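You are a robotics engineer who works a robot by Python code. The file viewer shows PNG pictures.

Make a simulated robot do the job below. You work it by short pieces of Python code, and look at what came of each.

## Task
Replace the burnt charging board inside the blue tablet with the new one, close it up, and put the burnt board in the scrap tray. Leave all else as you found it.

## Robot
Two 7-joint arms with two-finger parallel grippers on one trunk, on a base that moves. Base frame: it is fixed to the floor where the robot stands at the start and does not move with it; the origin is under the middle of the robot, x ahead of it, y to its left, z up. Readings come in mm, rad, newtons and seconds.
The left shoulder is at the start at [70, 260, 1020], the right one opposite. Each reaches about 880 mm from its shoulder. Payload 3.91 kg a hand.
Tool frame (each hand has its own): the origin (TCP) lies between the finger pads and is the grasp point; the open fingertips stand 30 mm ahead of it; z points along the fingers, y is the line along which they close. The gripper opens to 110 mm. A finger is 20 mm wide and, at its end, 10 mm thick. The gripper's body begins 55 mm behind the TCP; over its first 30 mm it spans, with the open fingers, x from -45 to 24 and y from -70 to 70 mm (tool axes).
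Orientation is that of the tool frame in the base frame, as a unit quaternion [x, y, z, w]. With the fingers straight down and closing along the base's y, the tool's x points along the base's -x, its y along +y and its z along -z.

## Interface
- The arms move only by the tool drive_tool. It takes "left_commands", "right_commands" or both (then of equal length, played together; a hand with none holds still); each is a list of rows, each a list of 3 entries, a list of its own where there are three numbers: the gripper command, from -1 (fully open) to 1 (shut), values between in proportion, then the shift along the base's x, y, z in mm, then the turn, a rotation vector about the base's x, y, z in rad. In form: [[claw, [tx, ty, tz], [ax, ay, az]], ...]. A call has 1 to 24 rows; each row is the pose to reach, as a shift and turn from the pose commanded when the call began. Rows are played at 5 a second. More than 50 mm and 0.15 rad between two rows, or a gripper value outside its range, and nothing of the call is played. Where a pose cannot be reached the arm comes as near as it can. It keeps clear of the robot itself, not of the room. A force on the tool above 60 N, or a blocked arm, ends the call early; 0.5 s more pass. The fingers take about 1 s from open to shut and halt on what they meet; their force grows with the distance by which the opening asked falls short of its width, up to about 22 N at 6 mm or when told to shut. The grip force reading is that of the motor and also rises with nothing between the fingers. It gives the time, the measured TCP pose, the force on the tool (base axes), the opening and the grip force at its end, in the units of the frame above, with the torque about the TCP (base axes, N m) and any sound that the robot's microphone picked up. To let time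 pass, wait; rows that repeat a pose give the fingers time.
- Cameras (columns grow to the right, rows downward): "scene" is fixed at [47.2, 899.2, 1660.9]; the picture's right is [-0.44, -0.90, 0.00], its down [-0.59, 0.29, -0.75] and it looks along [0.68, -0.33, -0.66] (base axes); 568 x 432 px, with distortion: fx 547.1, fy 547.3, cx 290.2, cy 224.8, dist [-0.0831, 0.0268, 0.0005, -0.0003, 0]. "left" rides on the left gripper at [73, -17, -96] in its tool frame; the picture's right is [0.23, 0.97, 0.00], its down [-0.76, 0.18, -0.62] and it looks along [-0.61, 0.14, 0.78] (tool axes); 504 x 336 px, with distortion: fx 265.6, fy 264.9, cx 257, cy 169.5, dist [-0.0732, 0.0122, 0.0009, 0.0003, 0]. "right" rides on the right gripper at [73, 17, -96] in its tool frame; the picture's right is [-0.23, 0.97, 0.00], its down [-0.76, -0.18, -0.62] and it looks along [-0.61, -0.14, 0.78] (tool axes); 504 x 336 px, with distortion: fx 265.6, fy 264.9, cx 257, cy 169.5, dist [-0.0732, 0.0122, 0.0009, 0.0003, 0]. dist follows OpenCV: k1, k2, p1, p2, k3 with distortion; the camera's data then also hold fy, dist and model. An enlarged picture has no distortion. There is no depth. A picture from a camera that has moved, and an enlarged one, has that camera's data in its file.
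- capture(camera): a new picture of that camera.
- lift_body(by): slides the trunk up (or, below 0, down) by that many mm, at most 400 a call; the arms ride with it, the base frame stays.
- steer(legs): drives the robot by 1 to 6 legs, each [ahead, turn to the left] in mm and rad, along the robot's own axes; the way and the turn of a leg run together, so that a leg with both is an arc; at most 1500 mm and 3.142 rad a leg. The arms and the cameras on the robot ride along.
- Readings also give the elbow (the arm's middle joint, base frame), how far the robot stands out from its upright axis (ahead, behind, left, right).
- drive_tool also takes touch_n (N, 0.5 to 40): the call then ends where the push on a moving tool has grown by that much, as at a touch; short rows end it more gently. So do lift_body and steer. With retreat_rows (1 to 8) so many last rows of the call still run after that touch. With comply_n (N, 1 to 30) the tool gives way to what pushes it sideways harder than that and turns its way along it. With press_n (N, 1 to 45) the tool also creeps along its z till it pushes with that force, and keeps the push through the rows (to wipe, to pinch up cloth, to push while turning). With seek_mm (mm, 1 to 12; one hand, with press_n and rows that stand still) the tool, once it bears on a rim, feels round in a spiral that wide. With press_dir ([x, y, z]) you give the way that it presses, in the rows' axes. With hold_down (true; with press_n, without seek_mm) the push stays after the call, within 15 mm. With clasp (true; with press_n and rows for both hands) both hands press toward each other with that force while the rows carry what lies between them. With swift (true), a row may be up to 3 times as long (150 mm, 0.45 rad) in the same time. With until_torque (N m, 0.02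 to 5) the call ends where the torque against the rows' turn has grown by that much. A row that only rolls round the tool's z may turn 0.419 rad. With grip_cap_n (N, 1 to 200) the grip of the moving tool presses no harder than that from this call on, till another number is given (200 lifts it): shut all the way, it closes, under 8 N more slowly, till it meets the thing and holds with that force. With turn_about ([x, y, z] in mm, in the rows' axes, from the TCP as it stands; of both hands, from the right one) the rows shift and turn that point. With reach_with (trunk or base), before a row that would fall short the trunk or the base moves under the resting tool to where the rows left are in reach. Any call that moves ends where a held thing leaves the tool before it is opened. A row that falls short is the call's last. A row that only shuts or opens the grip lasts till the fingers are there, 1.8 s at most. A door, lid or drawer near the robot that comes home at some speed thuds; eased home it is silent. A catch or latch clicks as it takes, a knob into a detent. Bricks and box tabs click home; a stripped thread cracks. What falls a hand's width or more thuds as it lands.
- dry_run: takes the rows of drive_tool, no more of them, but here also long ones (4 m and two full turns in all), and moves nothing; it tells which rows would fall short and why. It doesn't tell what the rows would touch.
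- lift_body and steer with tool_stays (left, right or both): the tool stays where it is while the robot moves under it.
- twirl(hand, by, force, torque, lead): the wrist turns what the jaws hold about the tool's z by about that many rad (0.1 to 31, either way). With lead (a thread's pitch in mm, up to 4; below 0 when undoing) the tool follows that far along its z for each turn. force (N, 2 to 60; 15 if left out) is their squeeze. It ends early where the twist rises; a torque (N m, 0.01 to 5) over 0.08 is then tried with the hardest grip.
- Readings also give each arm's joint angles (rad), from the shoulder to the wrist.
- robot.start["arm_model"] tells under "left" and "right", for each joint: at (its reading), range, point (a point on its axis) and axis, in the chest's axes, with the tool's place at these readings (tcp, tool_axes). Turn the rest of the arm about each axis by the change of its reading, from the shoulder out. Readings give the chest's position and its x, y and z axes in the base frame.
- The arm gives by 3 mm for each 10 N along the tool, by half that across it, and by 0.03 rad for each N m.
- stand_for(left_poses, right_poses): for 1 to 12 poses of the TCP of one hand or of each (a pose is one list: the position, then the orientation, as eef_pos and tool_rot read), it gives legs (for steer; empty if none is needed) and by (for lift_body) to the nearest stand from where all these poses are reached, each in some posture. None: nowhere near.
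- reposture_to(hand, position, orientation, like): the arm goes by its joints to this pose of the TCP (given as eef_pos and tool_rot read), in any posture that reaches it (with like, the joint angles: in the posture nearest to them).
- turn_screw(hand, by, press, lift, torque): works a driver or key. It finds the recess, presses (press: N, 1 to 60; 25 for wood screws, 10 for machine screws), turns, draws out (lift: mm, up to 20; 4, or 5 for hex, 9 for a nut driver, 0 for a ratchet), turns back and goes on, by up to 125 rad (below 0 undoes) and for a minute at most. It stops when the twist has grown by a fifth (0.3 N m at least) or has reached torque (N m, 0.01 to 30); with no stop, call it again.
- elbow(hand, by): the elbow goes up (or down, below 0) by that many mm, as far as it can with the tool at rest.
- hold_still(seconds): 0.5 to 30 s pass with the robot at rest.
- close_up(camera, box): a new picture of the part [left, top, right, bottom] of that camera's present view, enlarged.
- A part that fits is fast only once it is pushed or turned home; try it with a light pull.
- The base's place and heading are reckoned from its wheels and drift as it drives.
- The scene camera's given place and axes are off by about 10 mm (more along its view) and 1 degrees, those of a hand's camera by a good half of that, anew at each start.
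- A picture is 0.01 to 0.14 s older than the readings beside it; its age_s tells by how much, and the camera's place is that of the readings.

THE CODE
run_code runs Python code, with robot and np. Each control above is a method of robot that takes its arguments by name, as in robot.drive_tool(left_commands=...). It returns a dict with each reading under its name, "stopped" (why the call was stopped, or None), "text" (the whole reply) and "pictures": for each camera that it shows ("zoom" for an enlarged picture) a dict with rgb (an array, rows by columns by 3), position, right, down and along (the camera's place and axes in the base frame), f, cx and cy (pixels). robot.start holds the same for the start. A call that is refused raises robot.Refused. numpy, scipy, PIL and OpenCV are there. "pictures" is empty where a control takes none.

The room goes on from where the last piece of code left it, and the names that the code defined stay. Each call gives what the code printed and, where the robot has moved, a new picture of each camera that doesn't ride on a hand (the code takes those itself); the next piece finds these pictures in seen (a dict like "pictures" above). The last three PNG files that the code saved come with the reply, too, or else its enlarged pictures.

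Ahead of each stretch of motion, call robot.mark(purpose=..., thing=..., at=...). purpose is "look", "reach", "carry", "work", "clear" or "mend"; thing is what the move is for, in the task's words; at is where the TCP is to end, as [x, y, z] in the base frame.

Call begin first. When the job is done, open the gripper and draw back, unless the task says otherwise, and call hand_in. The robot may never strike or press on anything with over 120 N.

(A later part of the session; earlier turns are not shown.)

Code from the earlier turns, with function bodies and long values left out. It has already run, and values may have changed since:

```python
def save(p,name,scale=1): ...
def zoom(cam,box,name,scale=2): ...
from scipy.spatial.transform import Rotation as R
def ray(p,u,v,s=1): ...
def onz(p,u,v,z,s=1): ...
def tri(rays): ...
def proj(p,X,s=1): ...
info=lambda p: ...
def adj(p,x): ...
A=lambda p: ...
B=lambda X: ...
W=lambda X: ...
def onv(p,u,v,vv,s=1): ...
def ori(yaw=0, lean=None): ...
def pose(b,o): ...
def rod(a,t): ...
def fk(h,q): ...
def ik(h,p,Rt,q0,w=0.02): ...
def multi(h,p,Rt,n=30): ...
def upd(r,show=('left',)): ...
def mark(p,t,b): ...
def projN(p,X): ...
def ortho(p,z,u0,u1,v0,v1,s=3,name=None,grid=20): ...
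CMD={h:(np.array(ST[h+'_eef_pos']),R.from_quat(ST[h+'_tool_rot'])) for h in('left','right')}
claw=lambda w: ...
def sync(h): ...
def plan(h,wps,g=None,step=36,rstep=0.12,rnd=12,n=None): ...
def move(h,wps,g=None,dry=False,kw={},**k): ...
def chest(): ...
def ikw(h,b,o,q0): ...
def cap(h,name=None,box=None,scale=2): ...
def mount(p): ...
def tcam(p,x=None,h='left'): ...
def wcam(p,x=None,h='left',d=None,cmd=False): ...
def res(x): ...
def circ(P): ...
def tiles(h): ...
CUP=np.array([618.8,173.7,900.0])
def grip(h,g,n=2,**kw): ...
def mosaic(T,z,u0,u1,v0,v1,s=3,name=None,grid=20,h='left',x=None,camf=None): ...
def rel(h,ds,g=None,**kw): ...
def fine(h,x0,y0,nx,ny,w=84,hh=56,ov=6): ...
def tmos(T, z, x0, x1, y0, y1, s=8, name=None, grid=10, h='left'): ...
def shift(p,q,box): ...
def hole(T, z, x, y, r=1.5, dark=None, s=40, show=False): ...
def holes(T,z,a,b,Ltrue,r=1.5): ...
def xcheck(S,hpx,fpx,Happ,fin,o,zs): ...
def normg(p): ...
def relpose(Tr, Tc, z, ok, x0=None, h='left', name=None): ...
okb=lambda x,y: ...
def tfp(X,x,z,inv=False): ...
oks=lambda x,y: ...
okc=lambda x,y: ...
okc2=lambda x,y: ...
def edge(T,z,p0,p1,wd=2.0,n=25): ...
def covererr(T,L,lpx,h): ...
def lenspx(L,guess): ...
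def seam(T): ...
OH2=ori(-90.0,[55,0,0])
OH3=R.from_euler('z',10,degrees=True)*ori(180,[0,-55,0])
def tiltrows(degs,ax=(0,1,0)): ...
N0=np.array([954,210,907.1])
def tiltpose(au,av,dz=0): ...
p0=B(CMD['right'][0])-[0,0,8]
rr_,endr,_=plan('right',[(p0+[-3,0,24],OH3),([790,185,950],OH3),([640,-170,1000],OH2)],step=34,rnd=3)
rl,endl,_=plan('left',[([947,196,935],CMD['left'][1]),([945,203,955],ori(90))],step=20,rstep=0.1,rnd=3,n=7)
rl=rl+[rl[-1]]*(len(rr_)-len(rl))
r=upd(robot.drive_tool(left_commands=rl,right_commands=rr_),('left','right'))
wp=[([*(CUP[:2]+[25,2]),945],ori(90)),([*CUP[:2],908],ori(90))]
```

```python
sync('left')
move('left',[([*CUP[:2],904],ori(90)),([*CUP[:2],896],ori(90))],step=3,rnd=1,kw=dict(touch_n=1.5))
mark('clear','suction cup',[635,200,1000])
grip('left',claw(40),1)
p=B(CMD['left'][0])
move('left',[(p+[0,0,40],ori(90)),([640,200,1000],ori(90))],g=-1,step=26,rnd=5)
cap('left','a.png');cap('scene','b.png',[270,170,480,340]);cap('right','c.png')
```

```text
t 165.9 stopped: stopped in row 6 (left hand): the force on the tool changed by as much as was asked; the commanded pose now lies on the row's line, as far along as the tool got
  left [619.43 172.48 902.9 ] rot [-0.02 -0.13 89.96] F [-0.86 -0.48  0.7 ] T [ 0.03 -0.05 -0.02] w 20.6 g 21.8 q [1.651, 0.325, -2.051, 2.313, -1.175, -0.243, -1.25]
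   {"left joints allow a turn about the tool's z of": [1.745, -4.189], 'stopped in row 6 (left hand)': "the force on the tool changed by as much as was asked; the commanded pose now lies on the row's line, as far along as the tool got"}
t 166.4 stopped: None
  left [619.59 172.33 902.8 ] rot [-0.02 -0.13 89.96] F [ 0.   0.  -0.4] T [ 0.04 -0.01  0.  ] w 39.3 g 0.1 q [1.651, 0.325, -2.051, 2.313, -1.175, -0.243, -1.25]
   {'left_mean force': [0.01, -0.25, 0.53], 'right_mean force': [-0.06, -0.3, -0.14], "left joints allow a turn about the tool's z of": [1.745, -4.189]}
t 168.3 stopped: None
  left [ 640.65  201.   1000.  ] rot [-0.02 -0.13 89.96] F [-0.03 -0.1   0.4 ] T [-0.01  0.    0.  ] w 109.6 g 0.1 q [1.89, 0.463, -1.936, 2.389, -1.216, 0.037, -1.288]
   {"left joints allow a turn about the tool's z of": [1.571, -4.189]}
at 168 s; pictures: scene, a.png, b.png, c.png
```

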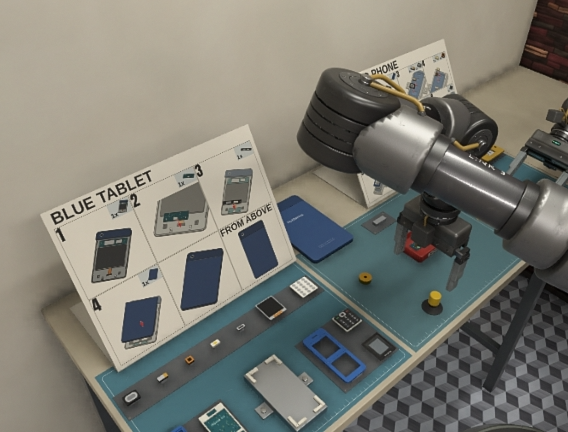

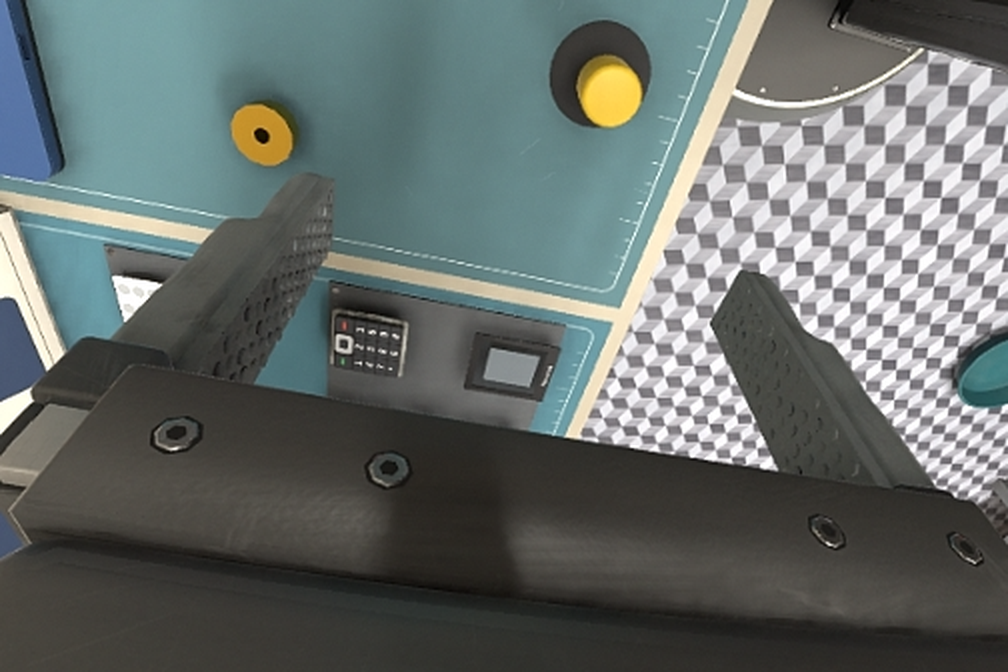

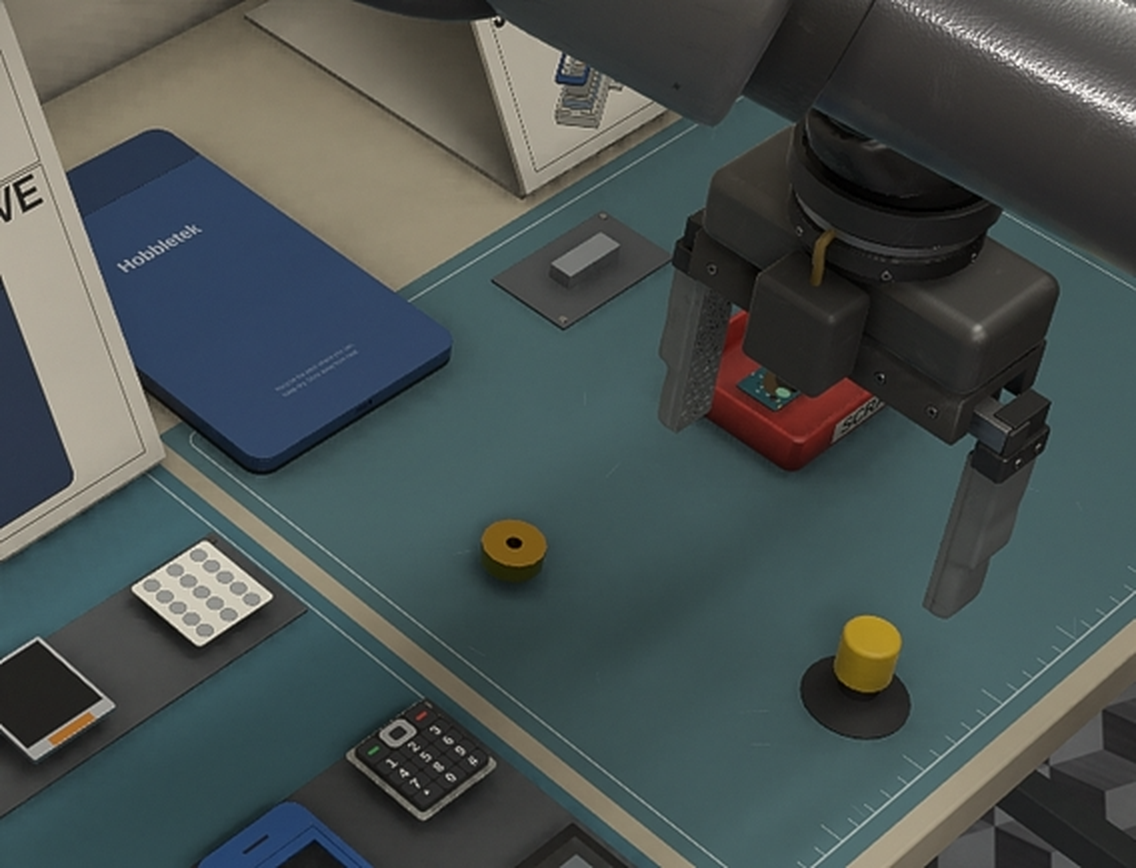

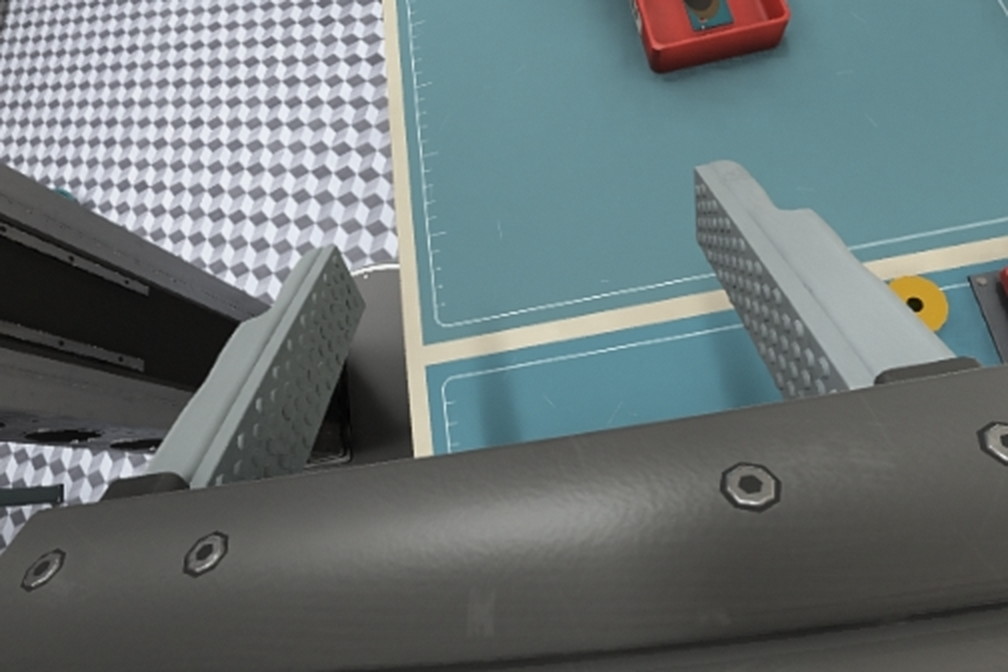

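Request:
hand_in()

```text
Handed in.
```

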